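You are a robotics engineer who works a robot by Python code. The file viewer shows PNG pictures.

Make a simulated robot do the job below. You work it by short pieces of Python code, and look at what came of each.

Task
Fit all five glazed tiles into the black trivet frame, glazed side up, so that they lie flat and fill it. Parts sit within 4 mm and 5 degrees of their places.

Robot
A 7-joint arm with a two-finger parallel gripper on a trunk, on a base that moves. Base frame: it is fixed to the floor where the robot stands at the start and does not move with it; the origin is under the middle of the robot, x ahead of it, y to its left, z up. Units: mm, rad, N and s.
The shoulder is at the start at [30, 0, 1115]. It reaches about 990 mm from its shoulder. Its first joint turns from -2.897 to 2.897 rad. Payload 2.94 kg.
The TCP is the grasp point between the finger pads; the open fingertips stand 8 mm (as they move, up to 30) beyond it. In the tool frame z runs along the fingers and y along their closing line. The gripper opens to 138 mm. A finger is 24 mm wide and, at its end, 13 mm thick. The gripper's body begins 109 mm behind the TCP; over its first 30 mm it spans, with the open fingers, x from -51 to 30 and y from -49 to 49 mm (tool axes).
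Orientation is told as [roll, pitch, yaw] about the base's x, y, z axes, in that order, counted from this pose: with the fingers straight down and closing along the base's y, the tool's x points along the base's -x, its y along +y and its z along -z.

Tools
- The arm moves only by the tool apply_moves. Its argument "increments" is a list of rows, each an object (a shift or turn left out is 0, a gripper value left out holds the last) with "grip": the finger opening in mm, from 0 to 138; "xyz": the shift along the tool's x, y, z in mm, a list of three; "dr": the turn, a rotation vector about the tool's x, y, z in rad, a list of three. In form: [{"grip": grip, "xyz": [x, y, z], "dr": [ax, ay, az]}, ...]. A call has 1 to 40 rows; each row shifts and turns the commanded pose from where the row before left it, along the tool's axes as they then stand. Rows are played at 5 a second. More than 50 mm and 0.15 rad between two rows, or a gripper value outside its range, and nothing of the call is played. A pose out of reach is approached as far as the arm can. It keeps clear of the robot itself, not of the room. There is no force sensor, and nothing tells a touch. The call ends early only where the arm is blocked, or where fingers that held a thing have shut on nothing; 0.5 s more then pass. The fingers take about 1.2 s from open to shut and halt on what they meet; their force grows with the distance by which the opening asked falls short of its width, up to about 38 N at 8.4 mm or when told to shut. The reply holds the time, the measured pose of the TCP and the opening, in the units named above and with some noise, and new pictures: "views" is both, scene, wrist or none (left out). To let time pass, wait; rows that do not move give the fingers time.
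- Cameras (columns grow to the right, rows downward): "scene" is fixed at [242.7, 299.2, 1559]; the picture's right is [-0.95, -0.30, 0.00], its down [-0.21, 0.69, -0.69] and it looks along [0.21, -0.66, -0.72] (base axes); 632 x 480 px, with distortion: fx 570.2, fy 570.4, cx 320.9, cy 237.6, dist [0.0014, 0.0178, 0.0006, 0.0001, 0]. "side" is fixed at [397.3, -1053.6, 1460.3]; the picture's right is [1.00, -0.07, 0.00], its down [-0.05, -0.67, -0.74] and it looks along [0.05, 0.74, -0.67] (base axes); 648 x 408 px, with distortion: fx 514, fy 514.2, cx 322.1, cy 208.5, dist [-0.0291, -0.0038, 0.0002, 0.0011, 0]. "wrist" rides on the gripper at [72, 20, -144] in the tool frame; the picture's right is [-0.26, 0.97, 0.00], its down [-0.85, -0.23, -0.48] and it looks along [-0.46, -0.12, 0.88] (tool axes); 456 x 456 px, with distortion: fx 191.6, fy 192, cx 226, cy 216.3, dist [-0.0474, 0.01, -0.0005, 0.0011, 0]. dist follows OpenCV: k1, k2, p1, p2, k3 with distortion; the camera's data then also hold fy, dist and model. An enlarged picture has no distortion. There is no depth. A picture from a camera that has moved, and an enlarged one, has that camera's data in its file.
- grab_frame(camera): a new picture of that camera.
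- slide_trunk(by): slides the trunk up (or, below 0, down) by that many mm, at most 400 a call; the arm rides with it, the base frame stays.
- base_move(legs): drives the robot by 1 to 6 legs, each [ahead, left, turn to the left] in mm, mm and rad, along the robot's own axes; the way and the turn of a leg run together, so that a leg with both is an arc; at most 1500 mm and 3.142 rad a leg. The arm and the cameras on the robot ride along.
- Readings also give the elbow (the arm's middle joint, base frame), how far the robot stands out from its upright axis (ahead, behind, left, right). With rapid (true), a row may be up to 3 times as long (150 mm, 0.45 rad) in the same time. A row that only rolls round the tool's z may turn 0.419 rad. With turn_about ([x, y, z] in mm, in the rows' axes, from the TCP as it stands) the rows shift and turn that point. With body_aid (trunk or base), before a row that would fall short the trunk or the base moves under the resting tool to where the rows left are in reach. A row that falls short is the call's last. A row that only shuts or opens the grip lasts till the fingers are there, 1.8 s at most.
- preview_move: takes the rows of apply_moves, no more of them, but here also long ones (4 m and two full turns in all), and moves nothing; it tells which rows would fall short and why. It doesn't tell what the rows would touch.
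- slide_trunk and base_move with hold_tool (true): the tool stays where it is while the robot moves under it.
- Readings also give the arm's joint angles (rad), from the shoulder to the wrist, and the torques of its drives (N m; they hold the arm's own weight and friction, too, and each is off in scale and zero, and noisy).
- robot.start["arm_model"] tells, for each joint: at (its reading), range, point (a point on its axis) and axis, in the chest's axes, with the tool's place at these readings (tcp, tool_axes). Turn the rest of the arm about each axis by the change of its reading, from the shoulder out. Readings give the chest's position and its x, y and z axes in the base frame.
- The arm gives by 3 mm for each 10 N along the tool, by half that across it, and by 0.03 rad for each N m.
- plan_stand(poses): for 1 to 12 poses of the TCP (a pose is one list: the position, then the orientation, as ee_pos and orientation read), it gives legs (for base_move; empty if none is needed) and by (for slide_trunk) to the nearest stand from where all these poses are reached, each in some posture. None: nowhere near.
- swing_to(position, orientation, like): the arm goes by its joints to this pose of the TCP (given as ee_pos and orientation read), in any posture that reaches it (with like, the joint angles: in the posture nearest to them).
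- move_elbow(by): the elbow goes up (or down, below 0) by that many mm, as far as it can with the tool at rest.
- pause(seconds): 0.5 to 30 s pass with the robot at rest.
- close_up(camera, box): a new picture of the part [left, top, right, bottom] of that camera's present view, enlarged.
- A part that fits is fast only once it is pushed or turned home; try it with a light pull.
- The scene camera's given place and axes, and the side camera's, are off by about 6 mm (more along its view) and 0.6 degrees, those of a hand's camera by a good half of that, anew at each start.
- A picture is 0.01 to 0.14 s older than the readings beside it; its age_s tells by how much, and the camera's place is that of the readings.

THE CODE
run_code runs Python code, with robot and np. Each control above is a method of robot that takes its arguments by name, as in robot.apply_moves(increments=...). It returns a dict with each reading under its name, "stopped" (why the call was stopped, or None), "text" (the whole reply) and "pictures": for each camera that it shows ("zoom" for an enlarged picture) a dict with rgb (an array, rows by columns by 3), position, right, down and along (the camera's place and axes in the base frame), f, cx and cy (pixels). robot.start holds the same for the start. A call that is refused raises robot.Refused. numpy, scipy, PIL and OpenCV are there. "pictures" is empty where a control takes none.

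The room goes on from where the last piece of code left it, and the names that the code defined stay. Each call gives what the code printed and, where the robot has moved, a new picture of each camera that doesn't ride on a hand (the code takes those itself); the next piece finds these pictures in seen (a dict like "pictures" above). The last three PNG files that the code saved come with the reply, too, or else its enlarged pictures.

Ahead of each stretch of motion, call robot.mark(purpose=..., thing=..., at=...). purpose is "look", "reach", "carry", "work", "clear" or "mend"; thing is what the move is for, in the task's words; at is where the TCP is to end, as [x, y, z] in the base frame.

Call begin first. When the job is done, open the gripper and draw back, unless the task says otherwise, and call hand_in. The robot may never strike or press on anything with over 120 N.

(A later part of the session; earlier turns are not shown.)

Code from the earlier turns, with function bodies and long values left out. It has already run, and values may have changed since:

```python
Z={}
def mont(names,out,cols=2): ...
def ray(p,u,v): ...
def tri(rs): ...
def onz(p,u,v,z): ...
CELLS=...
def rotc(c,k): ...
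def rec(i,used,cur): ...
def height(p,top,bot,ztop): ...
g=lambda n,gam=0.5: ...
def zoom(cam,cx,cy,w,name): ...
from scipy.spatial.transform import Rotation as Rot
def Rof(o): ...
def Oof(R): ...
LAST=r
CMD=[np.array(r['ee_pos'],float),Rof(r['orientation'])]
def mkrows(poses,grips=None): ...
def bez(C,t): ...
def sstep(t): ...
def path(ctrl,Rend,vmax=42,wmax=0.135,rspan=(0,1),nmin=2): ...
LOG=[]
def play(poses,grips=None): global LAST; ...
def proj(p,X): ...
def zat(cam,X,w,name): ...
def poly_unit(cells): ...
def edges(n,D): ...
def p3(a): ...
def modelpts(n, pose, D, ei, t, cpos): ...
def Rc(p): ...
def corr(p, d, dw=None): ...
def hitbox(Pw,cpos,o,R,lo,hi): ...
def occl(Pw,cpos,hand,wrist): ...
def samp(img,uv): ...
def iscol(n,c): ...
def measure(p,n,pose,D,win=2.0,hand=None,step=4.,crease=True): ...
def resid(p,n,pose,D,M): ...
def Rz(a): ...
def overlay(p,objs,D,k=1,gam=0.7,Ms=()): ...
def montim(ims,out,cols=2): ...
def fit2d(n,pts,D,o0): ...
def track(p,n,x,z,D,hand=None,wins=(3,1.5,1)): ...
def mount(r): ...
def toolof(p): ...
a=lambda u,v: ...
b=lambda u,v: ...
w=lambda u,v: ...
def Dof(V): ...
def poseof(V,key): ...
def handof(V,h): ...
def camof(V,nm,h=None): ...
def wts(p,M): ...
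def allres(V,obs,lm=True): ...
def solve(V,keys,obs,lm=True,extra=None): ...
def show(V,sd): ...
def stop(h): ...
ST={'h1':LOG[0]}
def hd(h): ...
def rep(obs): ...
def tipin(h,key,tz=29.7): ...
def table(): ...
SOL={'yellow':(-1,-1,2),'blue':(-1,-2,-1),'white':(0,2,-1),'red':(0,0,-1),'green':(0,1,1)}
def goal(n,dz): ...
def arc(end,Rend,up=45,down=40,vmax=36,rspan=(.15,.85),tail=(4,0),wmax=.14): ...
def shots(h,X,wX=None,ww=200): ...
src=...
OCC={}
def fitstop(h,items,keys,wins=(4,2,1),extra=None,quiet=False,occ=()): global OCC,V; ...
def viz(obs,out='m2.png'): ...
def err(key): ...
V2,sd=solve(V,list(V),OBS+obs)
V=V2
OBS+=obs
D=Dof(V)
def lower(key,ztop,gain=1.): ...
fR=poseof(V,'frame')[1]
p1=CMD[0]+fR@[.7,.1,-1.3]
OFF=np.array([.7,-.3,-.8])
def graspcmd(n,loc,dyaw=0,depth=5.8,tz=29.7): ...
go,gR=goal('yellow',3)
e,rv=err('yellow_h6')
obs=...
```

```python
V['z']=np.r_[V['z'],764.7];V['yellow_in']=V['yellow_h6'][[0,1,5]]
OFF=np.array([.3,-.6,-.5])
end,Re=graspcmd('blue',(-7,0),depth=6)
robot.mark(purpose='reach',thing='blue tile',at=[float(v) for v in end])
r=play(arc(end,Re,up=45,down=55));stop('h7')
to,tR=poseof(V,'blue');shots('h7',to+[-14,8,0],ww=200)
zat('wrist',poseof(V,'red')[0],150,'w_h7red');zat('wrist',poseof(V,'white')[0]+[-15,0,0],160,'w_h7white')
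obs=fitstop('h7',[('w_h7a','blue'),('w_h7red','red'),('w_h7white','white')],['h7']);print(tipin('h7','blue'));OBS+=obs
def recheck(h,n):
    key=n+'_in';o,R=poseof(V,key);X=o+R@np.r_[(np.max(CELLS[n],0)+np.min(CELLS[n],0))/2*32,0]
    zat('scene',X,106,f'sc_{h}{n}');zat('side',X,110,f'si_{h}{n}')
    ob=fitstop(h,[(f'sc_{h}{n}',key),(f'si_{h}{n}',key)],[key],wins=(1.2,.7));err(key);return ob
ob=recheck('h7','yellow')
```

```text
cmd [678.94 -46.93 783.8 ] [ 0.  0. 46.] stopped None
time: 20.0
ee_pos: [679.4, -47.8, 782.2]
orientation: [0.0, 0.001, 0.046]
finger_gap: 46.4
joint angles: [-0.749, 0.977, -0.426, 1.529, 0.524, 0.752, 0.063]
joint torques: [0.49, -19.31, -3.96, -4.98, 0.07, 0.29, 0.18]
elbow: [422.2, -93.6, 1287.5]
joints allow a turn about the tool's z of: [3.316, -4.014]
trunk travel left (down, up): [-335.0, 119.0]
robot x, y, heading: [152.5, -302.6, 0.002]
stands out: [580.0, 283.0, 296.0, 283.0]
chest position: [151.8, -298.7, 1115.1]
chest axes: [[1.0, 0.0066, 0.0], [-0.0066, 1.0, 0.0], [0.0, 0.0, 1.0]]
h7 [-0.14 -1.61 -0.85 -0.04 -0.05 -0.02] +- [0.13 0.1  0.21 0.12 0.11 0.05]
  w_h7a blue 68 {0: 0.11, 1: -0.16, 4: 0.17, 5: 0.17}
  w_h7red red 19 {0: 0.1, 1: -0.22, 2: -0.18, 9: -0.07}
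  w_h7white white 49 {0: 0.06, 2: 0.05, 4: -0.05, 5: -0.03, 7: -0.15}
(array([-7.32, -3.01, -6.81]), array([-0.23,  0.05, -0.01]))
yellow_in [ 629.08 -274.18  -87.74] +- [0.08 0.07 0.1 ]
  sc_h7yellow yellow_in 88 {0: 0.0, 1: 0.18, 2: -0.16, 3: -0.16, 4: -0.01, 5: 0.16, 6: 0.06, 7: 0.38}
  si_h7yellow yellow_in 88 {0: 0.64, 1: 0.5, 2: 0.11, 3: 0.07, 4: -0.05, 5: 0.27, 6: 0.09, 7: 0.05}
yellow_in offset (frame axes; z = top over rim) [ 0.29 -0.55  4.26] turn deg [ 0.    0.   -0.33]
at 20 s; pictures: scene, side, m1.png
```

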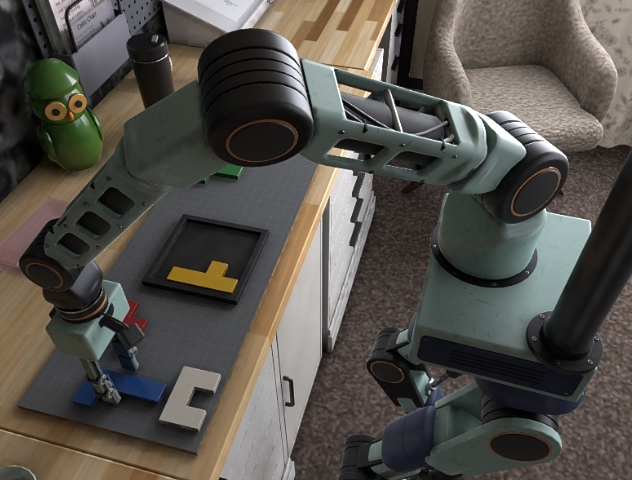

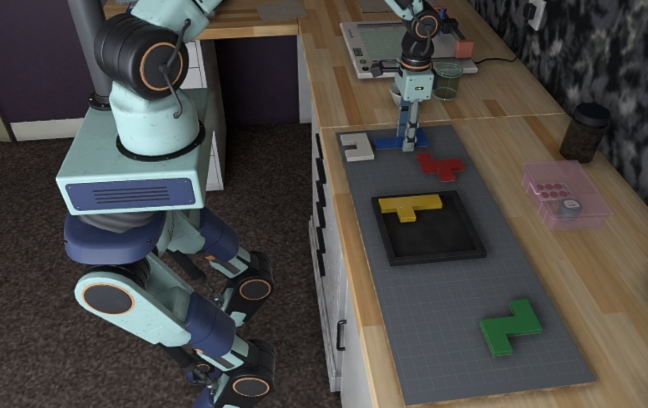

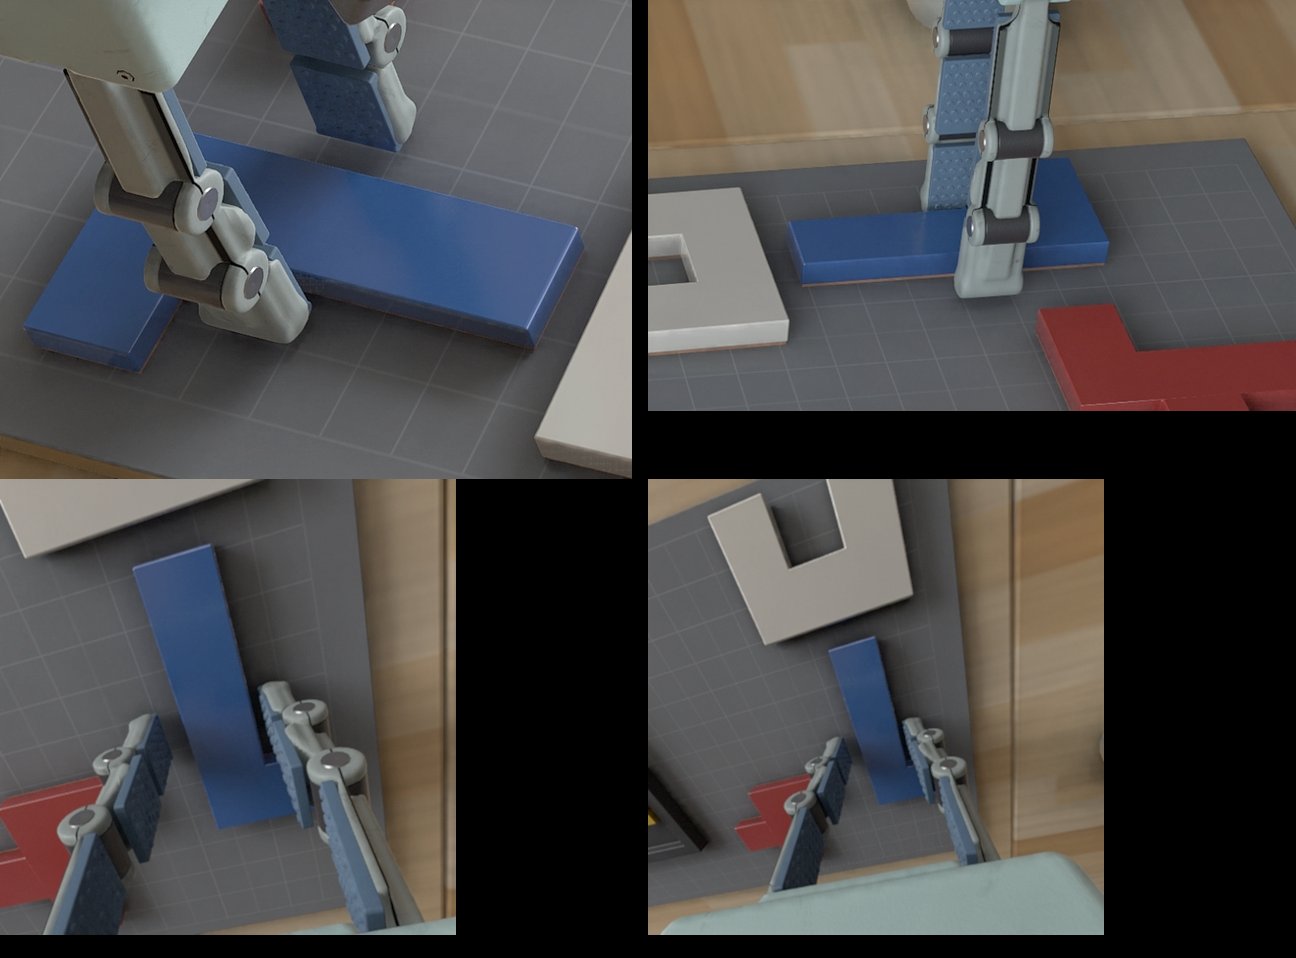

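```python
OBS+=ob
def BA():
    global V,D
    keys=['scene','side','wrist','dim','z','mid','dis','tip']+list(dict.fromkeys([o[1] for o in OBS]+[o[3] for o in OBS if o[3] and Z[o[0]]['cam']=='wrist']))
    V,sd=solve(V,keys,OBS);D=Dof(V);show(V,{k:sd[k] for k in('dim','z','frame','wrist')})
    for h in keys:
        if h in ST:
            o,R=handof(V,h);c,cR,r=ST[h];print(h,'cmd',c,'vis-cmd',o-c,(Oof(R)-Oof(cR))*1000)
BA()
p0=CMD[0].copy()
r=play([(p0+[0,2.4,.6],CMD[1]),(p0+[0,2.4,.6],CMD[1])],[40,24]);stop('h8')
assert 27<r['finger_gap']<33
zat('wrist',poseof(V,'blue')[0]+[-14,8,0],200,'w_h8a')
V['blue_h8']=V['blue'].copy();zat('wrist',poseof(V,'white')[0]+[-15,0,0],160,'w_h8white')
fitstop('h8',[('w_h8a','blue_h8'),('w_h8white','white')],['h8','blue_h8']);ti,ta=tipin('h8','blue_h8');print(ti,ta)
def carry(n,ti,ta,dz,off,tz=29.7,**kw):
    go,gR=goal(n,dz)
    end=go+gR@[ti[0],ti[1],tz+ti[2]]-off
    robot.mark(purpose='carry',thing=n+' tile',at=[float(v) for v in end-[0,0,dz-7]])
    ps=arc(end,Rof([0,0,V['frame'][2]+SOL[n][0]*np.pi/2+np.radians(ta[2])]),rspan=(.07,.97),**kw)
    t=robot.preview_move(increments=mkrows(ps))['text'];assert t.startswith('every row'),t
    return play(ps)
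off=handof(V,'h4')[0]-ST['h4'][0]
r=carry('blue',ti,ta,21,off);stop('h9')
def held(h,n,dz,placed,wins=(3,1.5,1)):
    go,gR=goal(n,dz);X=go+gR@np.r_[(np.max(CELLS[n],0)+np.min(CELLS[n],0))/2*32,0]
    shots(h,X,ww=210);key=n+'_'+h
    V[key]=np.r_[go,0,0,V['frame'][2]+SOL[n][0]*np.pi/2]
    ob=fitstop(h,[('sc_'+h,key),('si_'+h,key)],[key],wins=wins);err(key);return ob
ob=held('h9','blue',21,['yellow']);viz(ob)
```

```text
dim [ 31.78   0.99 161.29 183.96] +- [0.11 0.05 0.55 0.62]
z [759.79 760.65 764.89] +- [0.8 0.8 0.8]
frame [ 663.72 -335.82    2.6 ] +- [0.68 0.87 0.1 ]
wrist [-1.65 -0.57 -6.95 -0.24 -0.16  0.06] +- [0.32 0.39 0.75 0.1  0.09 0.08]
h1 cmd [ 581. -558.  835.] vis-cmd [ 0.73 -0.87 -0.58] [ 3.58 -2.46  1.8 ]
h2 cmd [ 582.48 -557.06  784.78] vis-cmd [ 0.82 -0.46 -1.48] [ 5.72 -1.83 -0.39]
h4 cmd [ 660.52 -271.66  804.42] vis-cmd [ 0.4  -0.66  0.06] [ 3.47  5.27 -1.25]
h7 cmd [678.94 -46.93 783.8 ] vis-cmd [ 0.26 -2.5  -1.13] [-3.82  1.12 -0.15]
cmd [678.94 -44.53 784.4 ] [ 0.  0. 46.] stopped None
time: 20.9
ee_pos: [679.4, -44.1, 784.4]
orientation: [0.001, 0.001, 0.046]
finger_gap: 30.7
joint angles: [-0.752, 0.977, -0.426, 1.524, 0.524, 0.757, 0.068]
joint torques: [1.29, -17.57, -3.83, -5.15, 0.0, 0.55, 0.22]
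elbow: [422.7, -91.8, 1290.1]
joints allow a turn about the tool's z of: [3.316, -4.014]
trunk travel left (down, up): [-335.0, 119.0]
robot x, y, heading: [152.5, -302.5, 0.002]
stands out: [580.0, 283.0, 299.0, 283.0]
chest position: [151.7, -298.7, 1115.2]
chest axes: [[1.0, 0.0066, 0.0002], [-0.0066, 1.0, 0.0001], [-0.0002, -0.0001, 1.0]]
h8 [ 0.98 -1.11  0.73 -0.06  0.09 -0.08] +- [0.16 0.32 0.33 0.18 0.15 0.14]
blue_h8 [687.01 -46.07   2.41] +- [0.2  0.35 0.22]
  w_h8a blue_h8 44 {0: 0.14, 1: 0.11, 4: 0.17, 5: 0.01}
  w_h8white white 78 {0: 0.14, 1: -0.33, 2: 0.14, 4: -0.11, 5: -0.74, 6: -0.16, 7: -0.74}
[-7.02  0.32 -5.39] [-0.09  0.12  0.14]
cmd [ 600.6  -363.49  805.91] [    0.      0.  -1523.1] stopped None
time: 25.4
ee_pos: [600.9, -363.5, 805.4]
orientation: [-0.002, 0.002, -1.518]
finger_gap: 30.7
joint angles: [-0.433, 0.805, -0.721, 2.056, 0.92, 0.642, 0.599]
joint torques: [1.18, -14.31, -5.2, -3.39, 0.1, 0.21, 0.18]
elbow: [444.3, -201.8, 1347.9]
joints allow a turn about the tool's z of: [2.618, -5.411]
trunk travel left (down, up): [-335.0, 119.0]
robot x, y, heading: [152.5, -302.6, 0.002]
stands out: [501.0, 283.0, 283.0, 283.0]
chest position: [151.9, -298.7, 1115.0]
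chest axes: [[1.0, 0.0066, -0.0001], [-0.0066, 1.0, 0.0], [0.0001, 0.0, 1.0]]
blue_h9 [ 602.42 -371.51  781.1    -0.38   -0.16  -86.96] +- [0.11 0.17 0.23 0.46 0.24 0.14]
  sc_h9 blue_h9 33 {0: -0.14, 1: -0.06, 4: 0.09, 5: -0.02}
  si_h9 blue_h9 48 {0: 0.13, 1: -0.11, 2: 0.05, 3: -0.09, 4: -0.13}
blue_h9 offset (frame axes; z = top over rim) [ 1.4  -0.39 20.44] turn deg [-0.16  0.38  0.44]
at 25 s; pictures: scene, side, m1.png, m2.png
```

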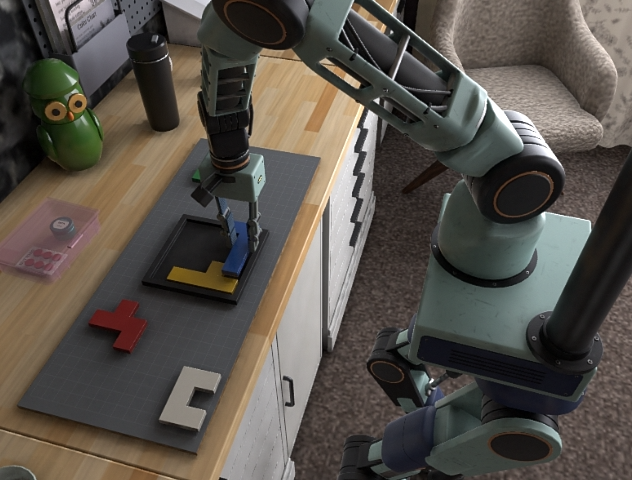

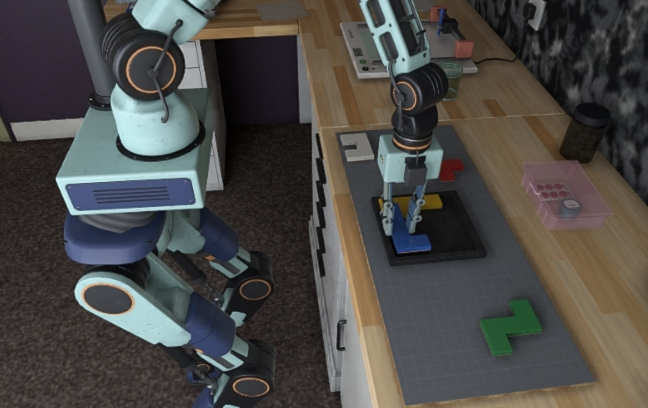

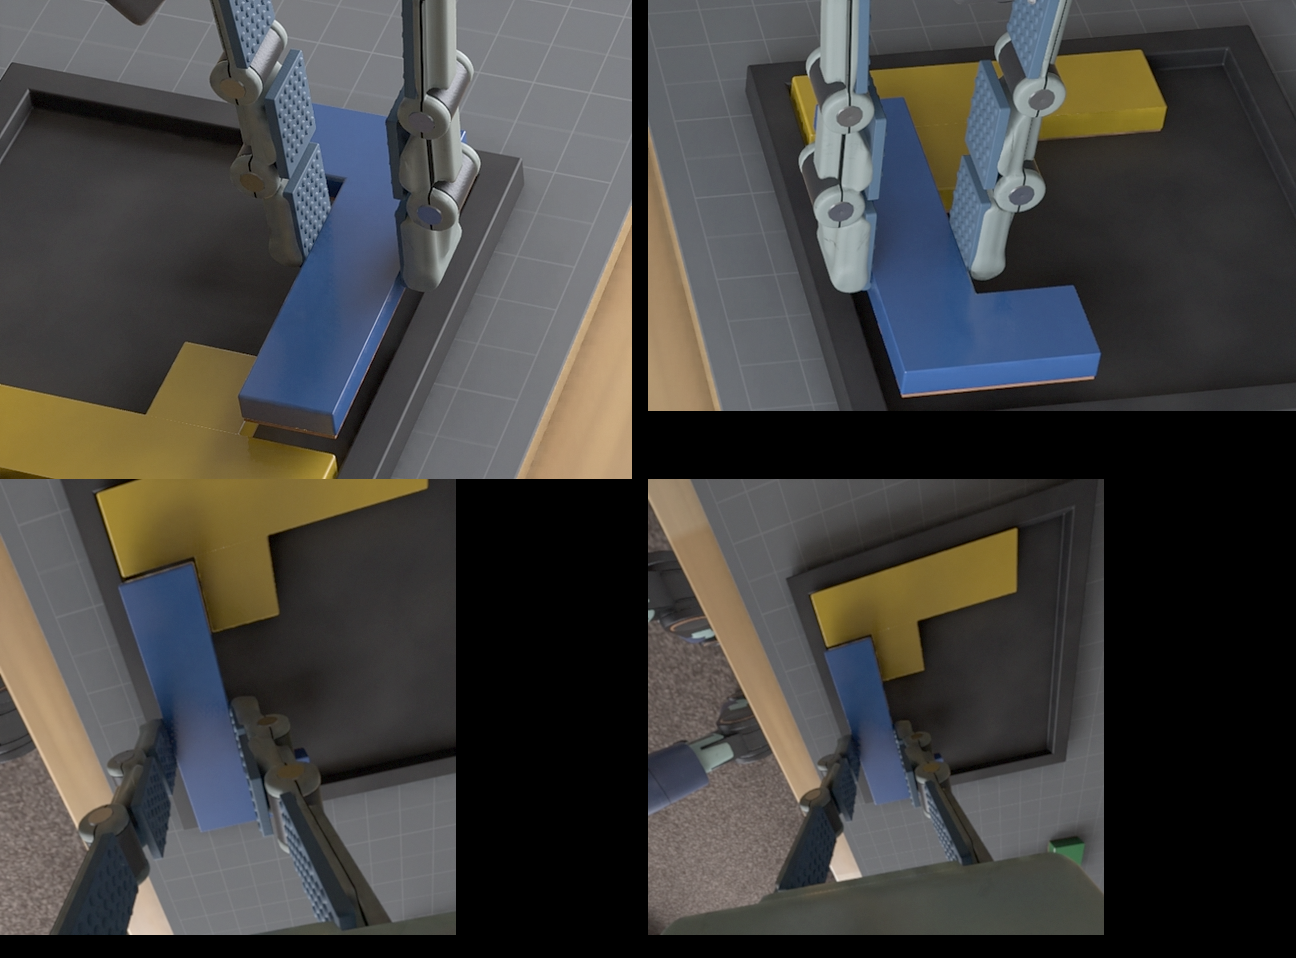

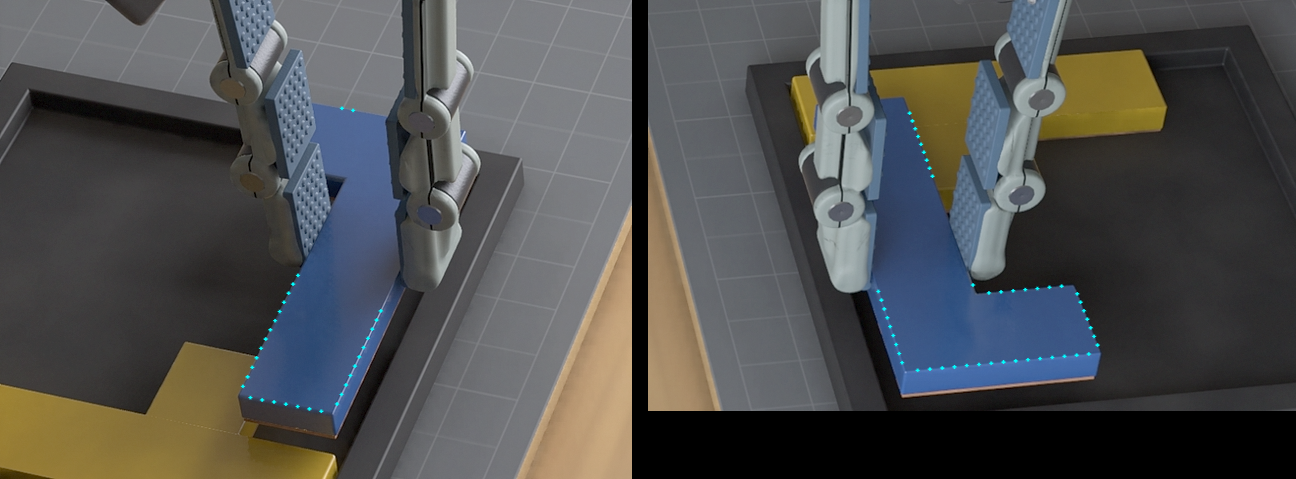

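```python
src=src.replace("if n=='blue':return (b>1.7*r)&(b>1.35*g)","if n=='blue':return (b>1.4*r)&(b>1.25*g)");exec(src)
def gaps(n,pose,others):
    fo,fR=poseof(V,'frame');D=Dof(V)
    def E(m,ps):
        A,B,N=edges(m,D);f=lambda Q:((p3(Q)@ps[1].T+ps[0]-fo)@fR)[:,:2]
        return f(A),f(B),((p3(N)@ps[1].T)@fR)[:,:2]
    A,B,N=E(n,pose);res={}
    for key in ['frame']+list(others):
        A2,B2,N2=E(key.split('_')[0],poseof(V,key))
        for a,b,nn in zip(A,B,N):
            pts=a+np.linspace(0,1,60)[:,None]*(b-a)
            for a2,b2,n2 in zip(A2,B2,N2):
                if nn@n2<-.9:
                    t=(pts-a2)@(b2-a2)/((b2-a2)@(b2-a2));d=(pts-a2)@n2;k=(t>0)&(t<1)&(np.abs(d)<7)
                    if k.sum()>3:
                        ax=int(np.argmax(np.abs(nn)));kk=('+' if nn[ax]>0 else '-')+'xy'[ax]+' '+key[0];res[kk]=round(float(min(res.get(kk,9),d[k].min())),2)
    print('gaps',dict(sorted(res.items())));return res
def held3(h,n,placed):
    key=n+'_'+h;ins=[m+'_in' for m in placed]
    zat('wrist',poseof(V,'frame')[0],260,'w_'+h+'f')
    items=[('w_'+h+'f','frame')]+[('w_'+h+'f',k) for k in ins]+[('w_'+h+'a',k) for k in ins]
    fitstop(h,items,[h],occ=[key]+ins,quiet=True)
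    ob=fitstop(h,items+[('sc_'+h,key),('si_'+h,key),('w_'+h+'a',key)],[h,key],occ=[key]+ins,wins=(1.5,.8));err(key);print('tip',tipin(h,key))
    gaps(n,poseof(V,key),ins);gaps(n,goal(n,4),ins);return ob
ob=held3('h9','blue',['yellow']);viz(ob)
```

```text
h9 [ 1.17  0.24  0.56 -0.11 -0.04  0.14] +- [0.16 0.12 0.24 0.1  0.11 0.05]
blue_h9 [ 602.26 -371.24  781.36   -0.8     0.05  -86.95] +- [0.11 0.16 0.18 0.42 0.19 0.11]
  w_h9f frame 178 {0: -0.41, 1: 0.14, 2: -0.15, 3: -0.23, 4: 0.35, 5: 0.55}
  w_h9f yellow_in 74 {0: 0.3, 1: 0.28, 3: 0.18, 4: 0.16, 5: 0.12, 6: 0.09, 7: 0.27}
  w_h9a yellow_in 38 {0: 0.2, 1: 0.31, 3: 0.23, 4: 0.16, 5: 0.18, 7: 0.06}
  sc_h9 blue_h9 35 {0: -0.06, 1: 0.33, 4: 0.11, 5: 0.12}
  si_h9 blue_h9 48 {0: 0.08, 1: 0.16, 2: 0.28, 3: -0.35, 4: -0.11}
  w_h9a blue_h9 45 {0: 0.16, 1: 0.4, 4: -0.14, 5: 0.55}
blue_h9 offset (frame axes; z = top over rim) [ 1.26 -0.11 20.7 ] turn deg [0.05 0.8  0.46]
tip (array([-7.17,  0.34, -5.24]), array([ 0.69, -0.1 ,  0.02]))
gaps {'+x y': 0.61, '+y y': 1.91, '-x f': 1.61, '-y f': 0.75}
gaps {'+x y': 1.47, '+y y': 1.92, '-x f': 0.99, '-y f': 0.99}
at 25 s; pictures: m2.png
```

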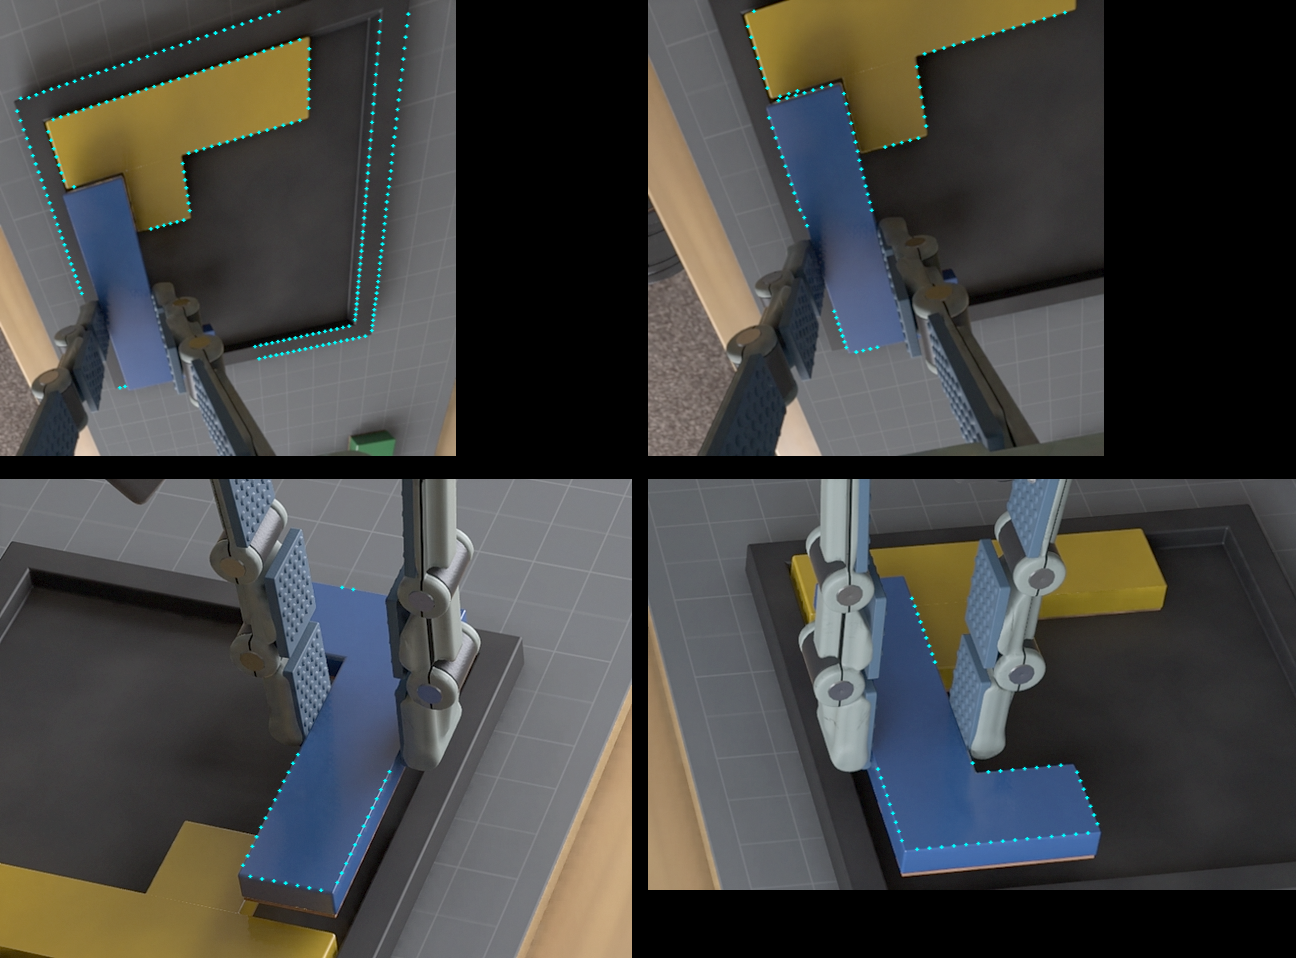

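```python
def lower(key,ztop,add=(0,0)):
    e,rv=err(key);fR=poseof(V,'frame')[1];h=key.split('_')[1]
    o,R=handof(V,h);to,tR=poseof(V,key);Q=Rz(-rv[2])
    d=fR@[-e[0]+add[0],-e[1]+add[1],ztop-e[2]]+(Q@(o-to)-(o-to))
    a,Ra=CMD[0].copy(),CMD[1].copy()
    return [(a+d*[l,l,z],Rz(-rv[2]*l)@Ra) for l,z in((.7,.06),(1,.2),(1,.45),(1,.72),(1,.92),(1,1))]
r=play(lower('blue_h9',6.5,add=(.4,.2)));stop('h10')
ob=held('h10','blue',6.5,['yellow'],wins=(2,1,.8));ob=held3('h10','blue',['yellow'])
```

```text
blue_h9 offset (frame axes; z = top over rim) [ 1.26 -0.11 20.7 ] turn deg [0.05 0.8  0.46]
cmd [ 599.79 -363.22  791.7 ] [    0.      0.  -1531.1] stopped None
time: 26.7
ee_pos: [598.9, -362.9, 792.2]
orientation: [-0.004, 0.002, -1.526]
finger_gap: 30.7
joint angles: [-0.424, 0.84, -0.709, 2.049, 0.967, 0.632, 0.572]
joint torques: [0.85, -14.57, -5.62, -3.55, 0.0, 0.2, 0.23]
elbow: [451.2, -200.7, 1331.3]
joints allow a turn about the tool's z of: [2.618, -5.411]
trunk travel left (down, up): [-335.0, 119.0]
robot x, y, heading: [152.5, -302.5, 0.002]
stands out: [501.0, 283.0, 283.0, 283.0]
chest position: [152.1, -298.7, 1115.1]
chest axes: [[1.0, 0.0066, -0.0003], [-0.0066, 1.0, 0.0], [0.0003, 0.0, 1.0]]
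blue_h10 [ 601.9  -371.65  767.02   -0.01   -0.38  -87.61] +- [0.11 0.17 0.24 0.47 0.24 0.13]
  sc_h10 blue_h10 35 {0: -0.08, 1: -0.07, 4: 0.03, 5: -0.06}
  si_h10 blue_h10 49 {0: 0.22, 1: -0.12, 2: 0.05, 3: -0.07, 4: -0.1}
blue_h10 offset (frame axes; z = top over rim) [ 0.89 -0.51  6.37] turn deg [-0.38  0.01 -0.21]
h10 [ 1.96 -0.18 -0.31 -0.31 -0.09 -0.06] +- [0.13 0.1  0.22 0.1  0.11 0.05]
blue_h10 [ 601.77 -371.26  767.33   -0.68    0.06  -87.47] +- [0.11 0.19 0.2  0.47 0.22 0.12]
  w_h10f frame 167 {0: -0.21, 1: 0.1, 2: -0.14, 3: -0.27, 4: 0.14, 5: 0.52}
  w_h10f yellow_in 81 {0: 0.19, 1: 0.16, 3: 0.2, 4: 0.16, 5: 0.14, 6: 0.09, 7: 0.25}
  w_h10a yellow_in 41 {0: 0.09, 1: 0.17, 3: 0.14, 4: 0.16, 5: 0.12}
  sc_h10 blue_h10 34 {0: 0.02, 1: 0.75, 4: 0.03, 5: 0.23}
  si_h10 blue_h10 48 {0: 0.26, 1: 0.11, 2: 0.3, 3: -0.38, 4: -0.02}
  w_h10a blue_h10 37 {0: 0.12, 1: 0.58, 4: -0.28, 5: 0.51}
blue_h10 offset (frame axes; z = top over rim) [ 0.77 -0.11  6.67] turn deg [ 0.06  0.68 -0.06]
tip (array([-7.17,  0.37, -5.12]), array([ 0.45, -0.23,  0.02]))
gaps {'+x y': 0.65, '+y y': 2.04, '-x f': 1.71, '-y f': 0.83}
gaps {'+x y': 1.47, '+y y': 1.92, '-x f': 0.99, '-y f': 0.99}
at 27 s; pictures: scene, side, m1.png
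```

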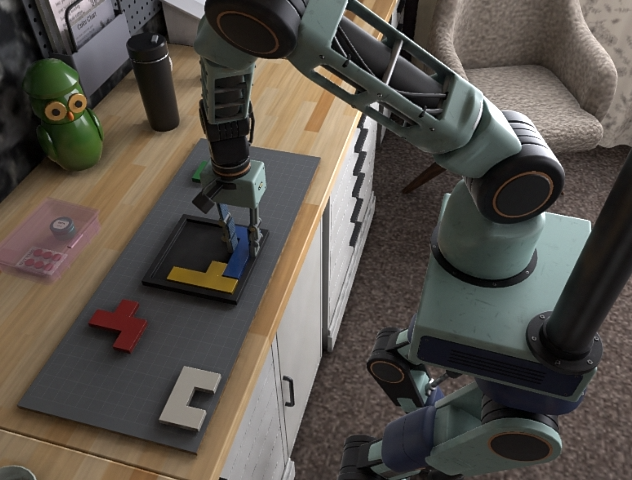

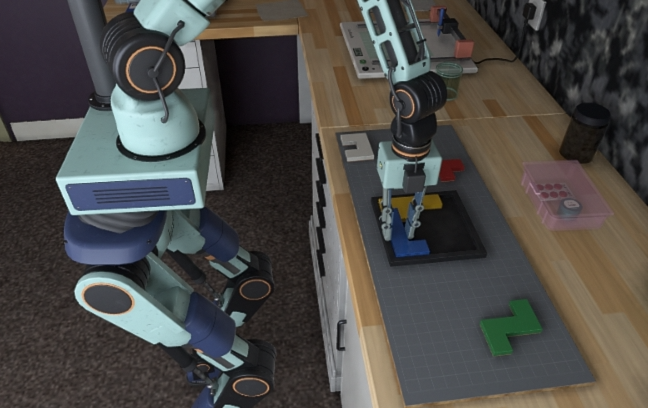

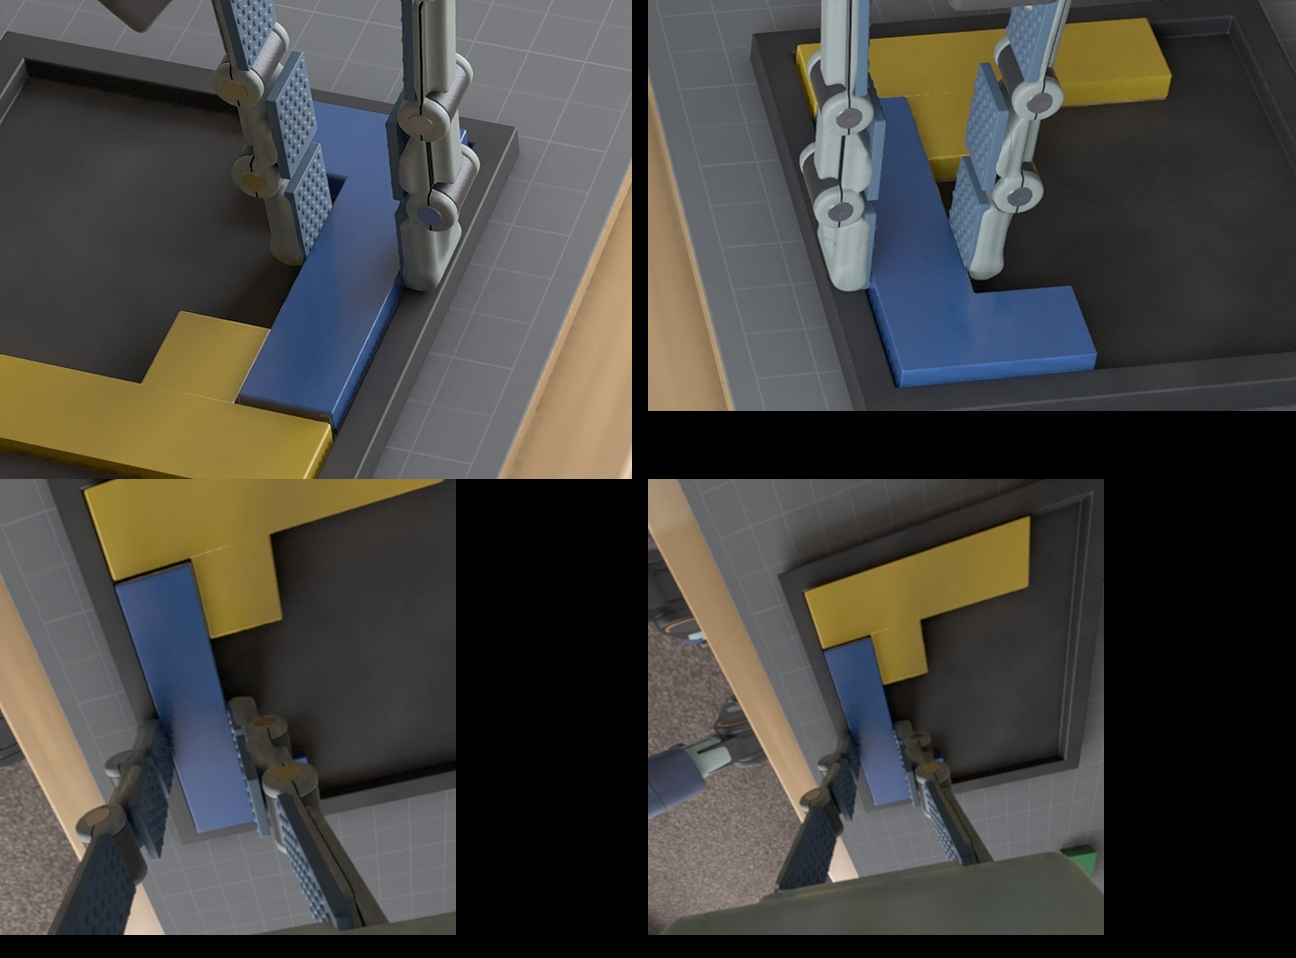

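```python
def release(n,h,d,g=46):
    fR=poseof(V,'frame')[1];p1=CMD[0]+fR@np.array(d,float)
    if np.abs(d).max()>0: play([(p1,CMD[1])])
    robot.mark(purpose='clear',thing=n+' tile',at=[float(v) for v in p1+[0,0,40]])
    play([(p1,CMD[1])],[g]);stop(h)
    ob=held(h,n,4.3,[],wins=(2,1,.8));key=n+'_'+h;V[n+'_in']=V[key][[0,1,5]]
    e,rv=err(key);return e[2]<5 and np.abs(rv[:2]).max()<.02
def play(poses,grips=None):
    global LAST
    r=robot.apply_moves(increments=mkrows(poses,grips),views='wrist')
    CMD[0],CMD[1]=poses[-1][0].copy(),poses[-1][1].copy();LAST=r
    LOG.append((CMD[0].copy(),CMD[1].copy(),r))
    print('MOVE cmd',CMD[0],np.round(Oof(CMD[1])*1000,1),'stopped',r['stopped'],r['ee_pos'],r['orientation'],r['finger_gap'],r['joint torques'],r['chest position'])
    assert r['stopped'] is None,r['text']
    return r
ok=release('blue','h11',[-.9,0,-.8])
if ok:
    OFF=np.array([.3,-1.9,-1.0])
    end,Re=graspcmd('white',(0,0),dyaw=-np.pi/2,depth=6.2)
    robot.mark(purpose='reach',thing='white tile',at=[float(v) for v in end])
    r=play(arc(end,Re,up=45,down=55));stop('h12')
    to,tR=poseof(V,'white');shots('h12',to+[-16,0,0],ww=200)
    zat('wrist',poseof(V,'red')[0],150,'w_h12red')
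    obs=fitstop('h12',[('w_h12a','white'),('w_h12red','red')],['h12']);print(tipin('h12','white'));OBS+=obs
    ob=recheck('h12','yellow');ob=recheck('h12','blue');gaps('blue',poseof(V,'blue_in'),['yellow_in'])
```

```text
MOVE cmd [ 598.89 -363.26  790.9 ] [    0.      0.  -1531.1] stopped None [598.7, -362.9, 792.3] [-0.004, 0.001, -1.525] 30.7 [1.6, -13.87, -5.52, -2.45, -0.2, 0.26, 0.24] [151.9, -298.6, 1115.1]
MOVE cmd [ 598.89 -363.26  790.9 ] [    0.      0.  -1531.1] stopped None [599.6, -363.8, 791.1] [-0.003, 0.001, -1.535] 46.2 [0.01, -13.22, -5.31, -3.15, -0.04, 0.47, 0.3] [151.7, -298.7, 1115.1]
blue_h11 [ 601.75 -371.02  763.38    1.82   -0.82  -88.64] +- [0.1  0.14 0.24 0.47 0.23 0.13]
  sc_h11 blue_h11 54 {0: 0.05, 1: -0.03, 3: -0.6, 4: 0.06, 5: 0.08}
  si_h11 blue_h11 66 {0: 0.1, 1: 0.03, 2: 0.15, 3: -0.01, 4: -0.05}
blue_h11 offset (frame axes; z = top over rim) [0.77 0.13 2.73] turn deg [-0.84 -1.81 -1.22]
blue_h11 offset (frame axes; z = top over rim) [0.77 0.13 2.73] turn deg [-0.84 -1.81 -1.22]
at 28 s; pictures: scene, side, m1.png
```

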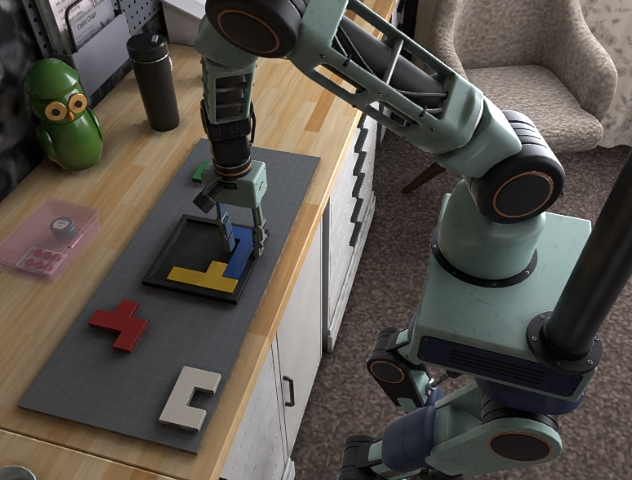

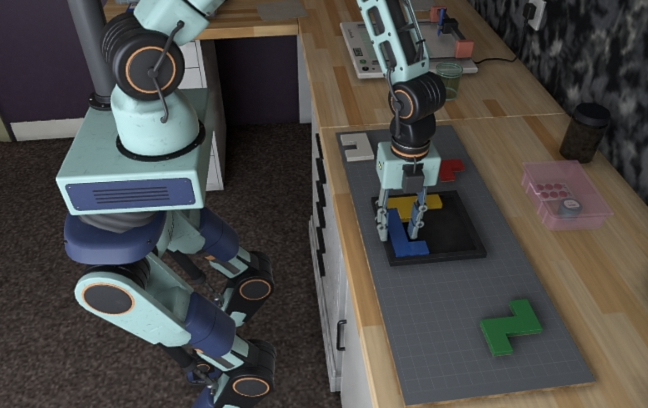

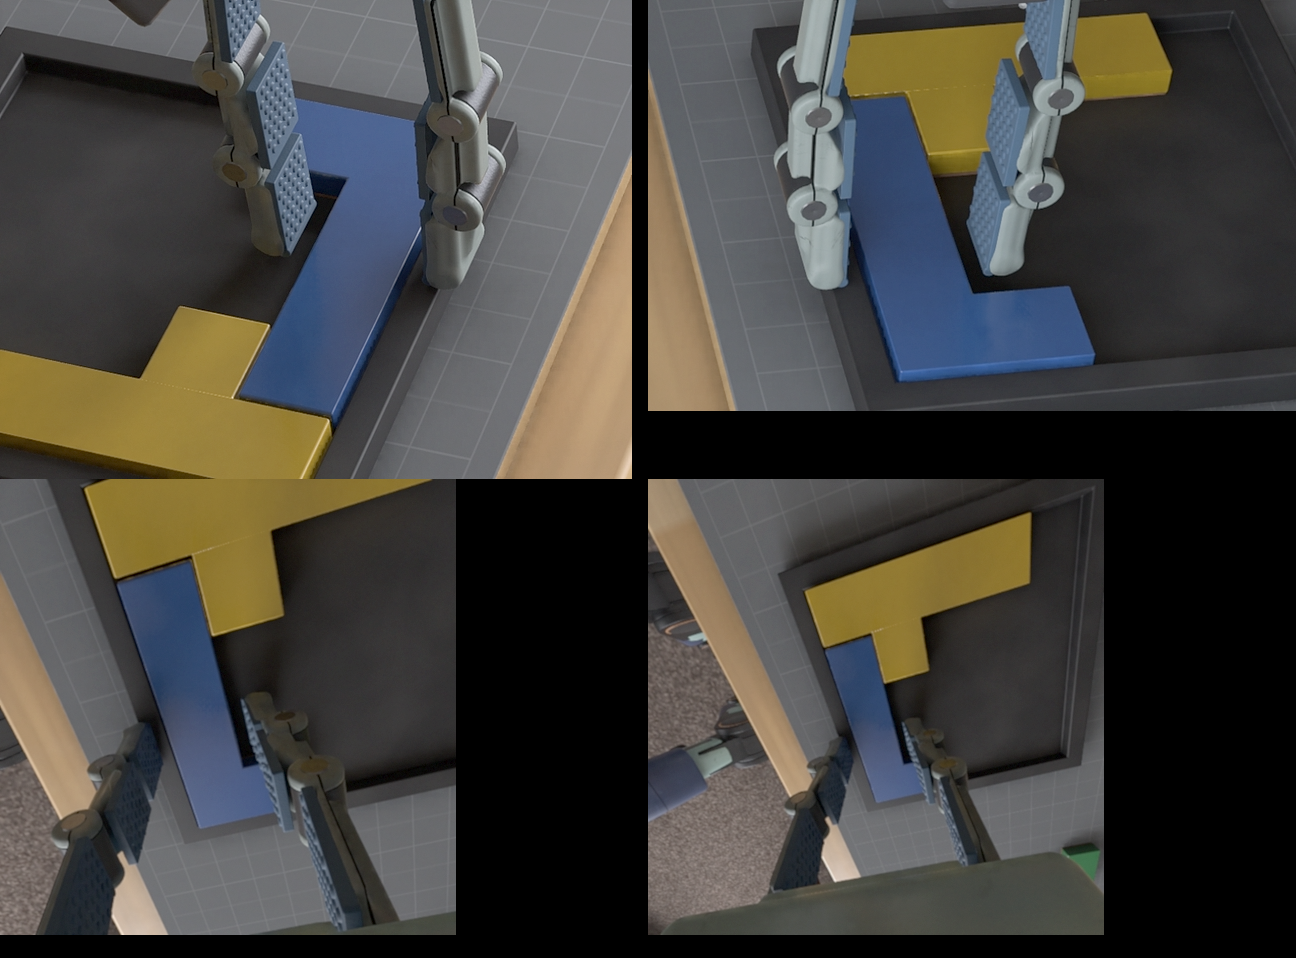

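```python
V['blue_h11']=np.r_[601.3,-371.3,764.9,0,0,np.radians(-88.2)]
ob=held3('h11','blue',['yellow']);e,rv=err('blue_h11');V['blue_in']=V['blue_h11'][[0,1,5]]
if e[2]<5 and abs(rv[0])<.02:
    OFF=np.array([.3,-1.9,-1.0])
    end,Re=graspcmd('white',(0,0),dyaw=-np.pi/2,depth=6.2)
    robot.mark(purpose='reach',thing='white tile',at=[float(v) for v in end])
    r=play(arc(end,Re,up=45,down=55));stop('h12')
    to,tR=poseof(V,'white');shots('h12',to+[-16,0,0],ww=200)
    zat('wrist',poseof(V,'red')[0],150,'w_h12red')
    obs=fitstop('h12',[('w_h12a','white'),('w_h12red','red')],['h12']);print(tipin('h12','white'));OBS+=obs
    ob=recheck('h12','yellow');ob+=recheck('h12','blue');gaps('blue',poseof(V,'blue_in'),['yellow_in']);viz(ob)
```

```text
h11 [ 0.82 -1.01  2.09 -0.22 -0.07  0.04] +- [0.12 0.09 0.2  0.1  0.1  0.05]
blue_h11 [ 601.2  -371.37  765.17    0.41    0.77  -87.96] +- [0.08 0.14 0.18 0.45 0.2  0.11]
  w_h11f frame 167 {0: -0.11, 1: 0.09, 2: -0.15, 3: -0.24, 4: 0.03, 5: 0.53}
  w_h11f yellow_in 83 {0: 0.18, 1: 0.13, 2: 0.14, 3: 0.19, 4: 0.07, 5: 0.15, 6: 0.06, 7: 0.25}
  w_h11a yellow_in 41 {0: 0.03, 1: 0.13, 2: -0.06, 3: 0.14, 4: 0.16, 5: 0.14}
  sc_h11 blue_h11 48 {0: 0.32, 1: 0.07, 3: 0.29, 4: 0.06, 5: 1.23}
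  si_h11 blue_h11 66 {0: 0.2, 1: -0.05, 2: 0.43, 3: -0.56, 4: 0.12, 5: 0.36}
  w_h11a blue_h11 63 {0: -0.02, 1: 0.45, 3: 0.29, 4: -0.34, 5: 0.65}
blue_h11 offset (frame axes; z = top over rim) [ 0.19 -0.19  4.52] turn deg [ 0.77 -0.41 -0.56]
tip (array([-6.65, -0.57, -3.26]), array([-0.49, -0.95,  0.05]))
gaps {'+x y': 0.68, '+y y': 2.15, '-x f': 0.72, '-y f': 0.34}
gaps {'+x y': 1.47, '+y y': 1.92, '-x f': 0.99, '-y f': 0.99}
blue_h11 offset (frame axes; z = top over rim) [ 0.19 -0.19  4.52] turn deg [ 0.77 -0.41 -0.56]
MOVE cmd [578.01 -54.72 784.29] [    0.      0.  -1508.1] stopped None [576.5, -54.2, 784.5] [-0.002, 0.004, -1.512] 46.2 [0.5, -16.04, -5.43, -3.71, 0.08, 0.2, 0.15] [151.9, -297.6, 1114.2]
h12 [ 1.44 -0.54  0.94  0.03 -0.1  -0.03] +- [0.13 0.32 0.38 0.15 0.11 0.08]
  w_h12a white 43 {0: 0.05, 1: -0.11, 3: -0.12, 4: -0.1, 5: 0.03, 6: 0.12}
  w_h12red red 55 {3: -0.07, 4: 0.04, 5: -0.05, 6: 0.03, 7: 0.06, 8: 0.3, 9: -0.18}
(array([-0.07, -0.02, -5.8 ]), array([  0.02,   0.24, -90.19]))
yellow_in [ 629.01 -273.69  -87.66] +- [0.1  0.08 0.12]
  sc_h12yellow yellow_in 46 {0: -0.03, 1: 0.15, 2: 0.0, 3: -0.14, 4: 0.0, 7: 0.32}
  si_h12yellow yellow_in 88 {0: 0.54, 1: 0.77, 2: 0.21, 3: 0.24, 4: 0.02, 5: 0.25, 6: 0.18, 7: 0.04}
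yellow_in offset (frame axes; z = top over rim) [ 0.17 -0.62  4.24] turn deg [ 0.    0.   -0.26]
blue_in [ 601.38 -371.39  -88.  ] +- [0.07 0.11 0.12]
  sc_h12blue blue_in 85 {0: -0.04, 1: -0.02, 2: 0.35, 3: 0.18, 4: 0.07, 5: 0.24}
  si_h12blue blue_in 81 {0: 1.0, 1: 0.0, 2: 0.24, 3: -0.18, 4: -0.14, 5: -0.09}
blue_in offset (frame axes; z = top over rim) [ 0.37 -0.23  4.24] turn deg [ 0.   0.  -0.6]
gaps {'+x y': 0.33, '+y y': 2.05, '-x f': 0.87, '-y f': 0.27}
at 31 s; pictures: scene, side, m1.png, m2.png
```

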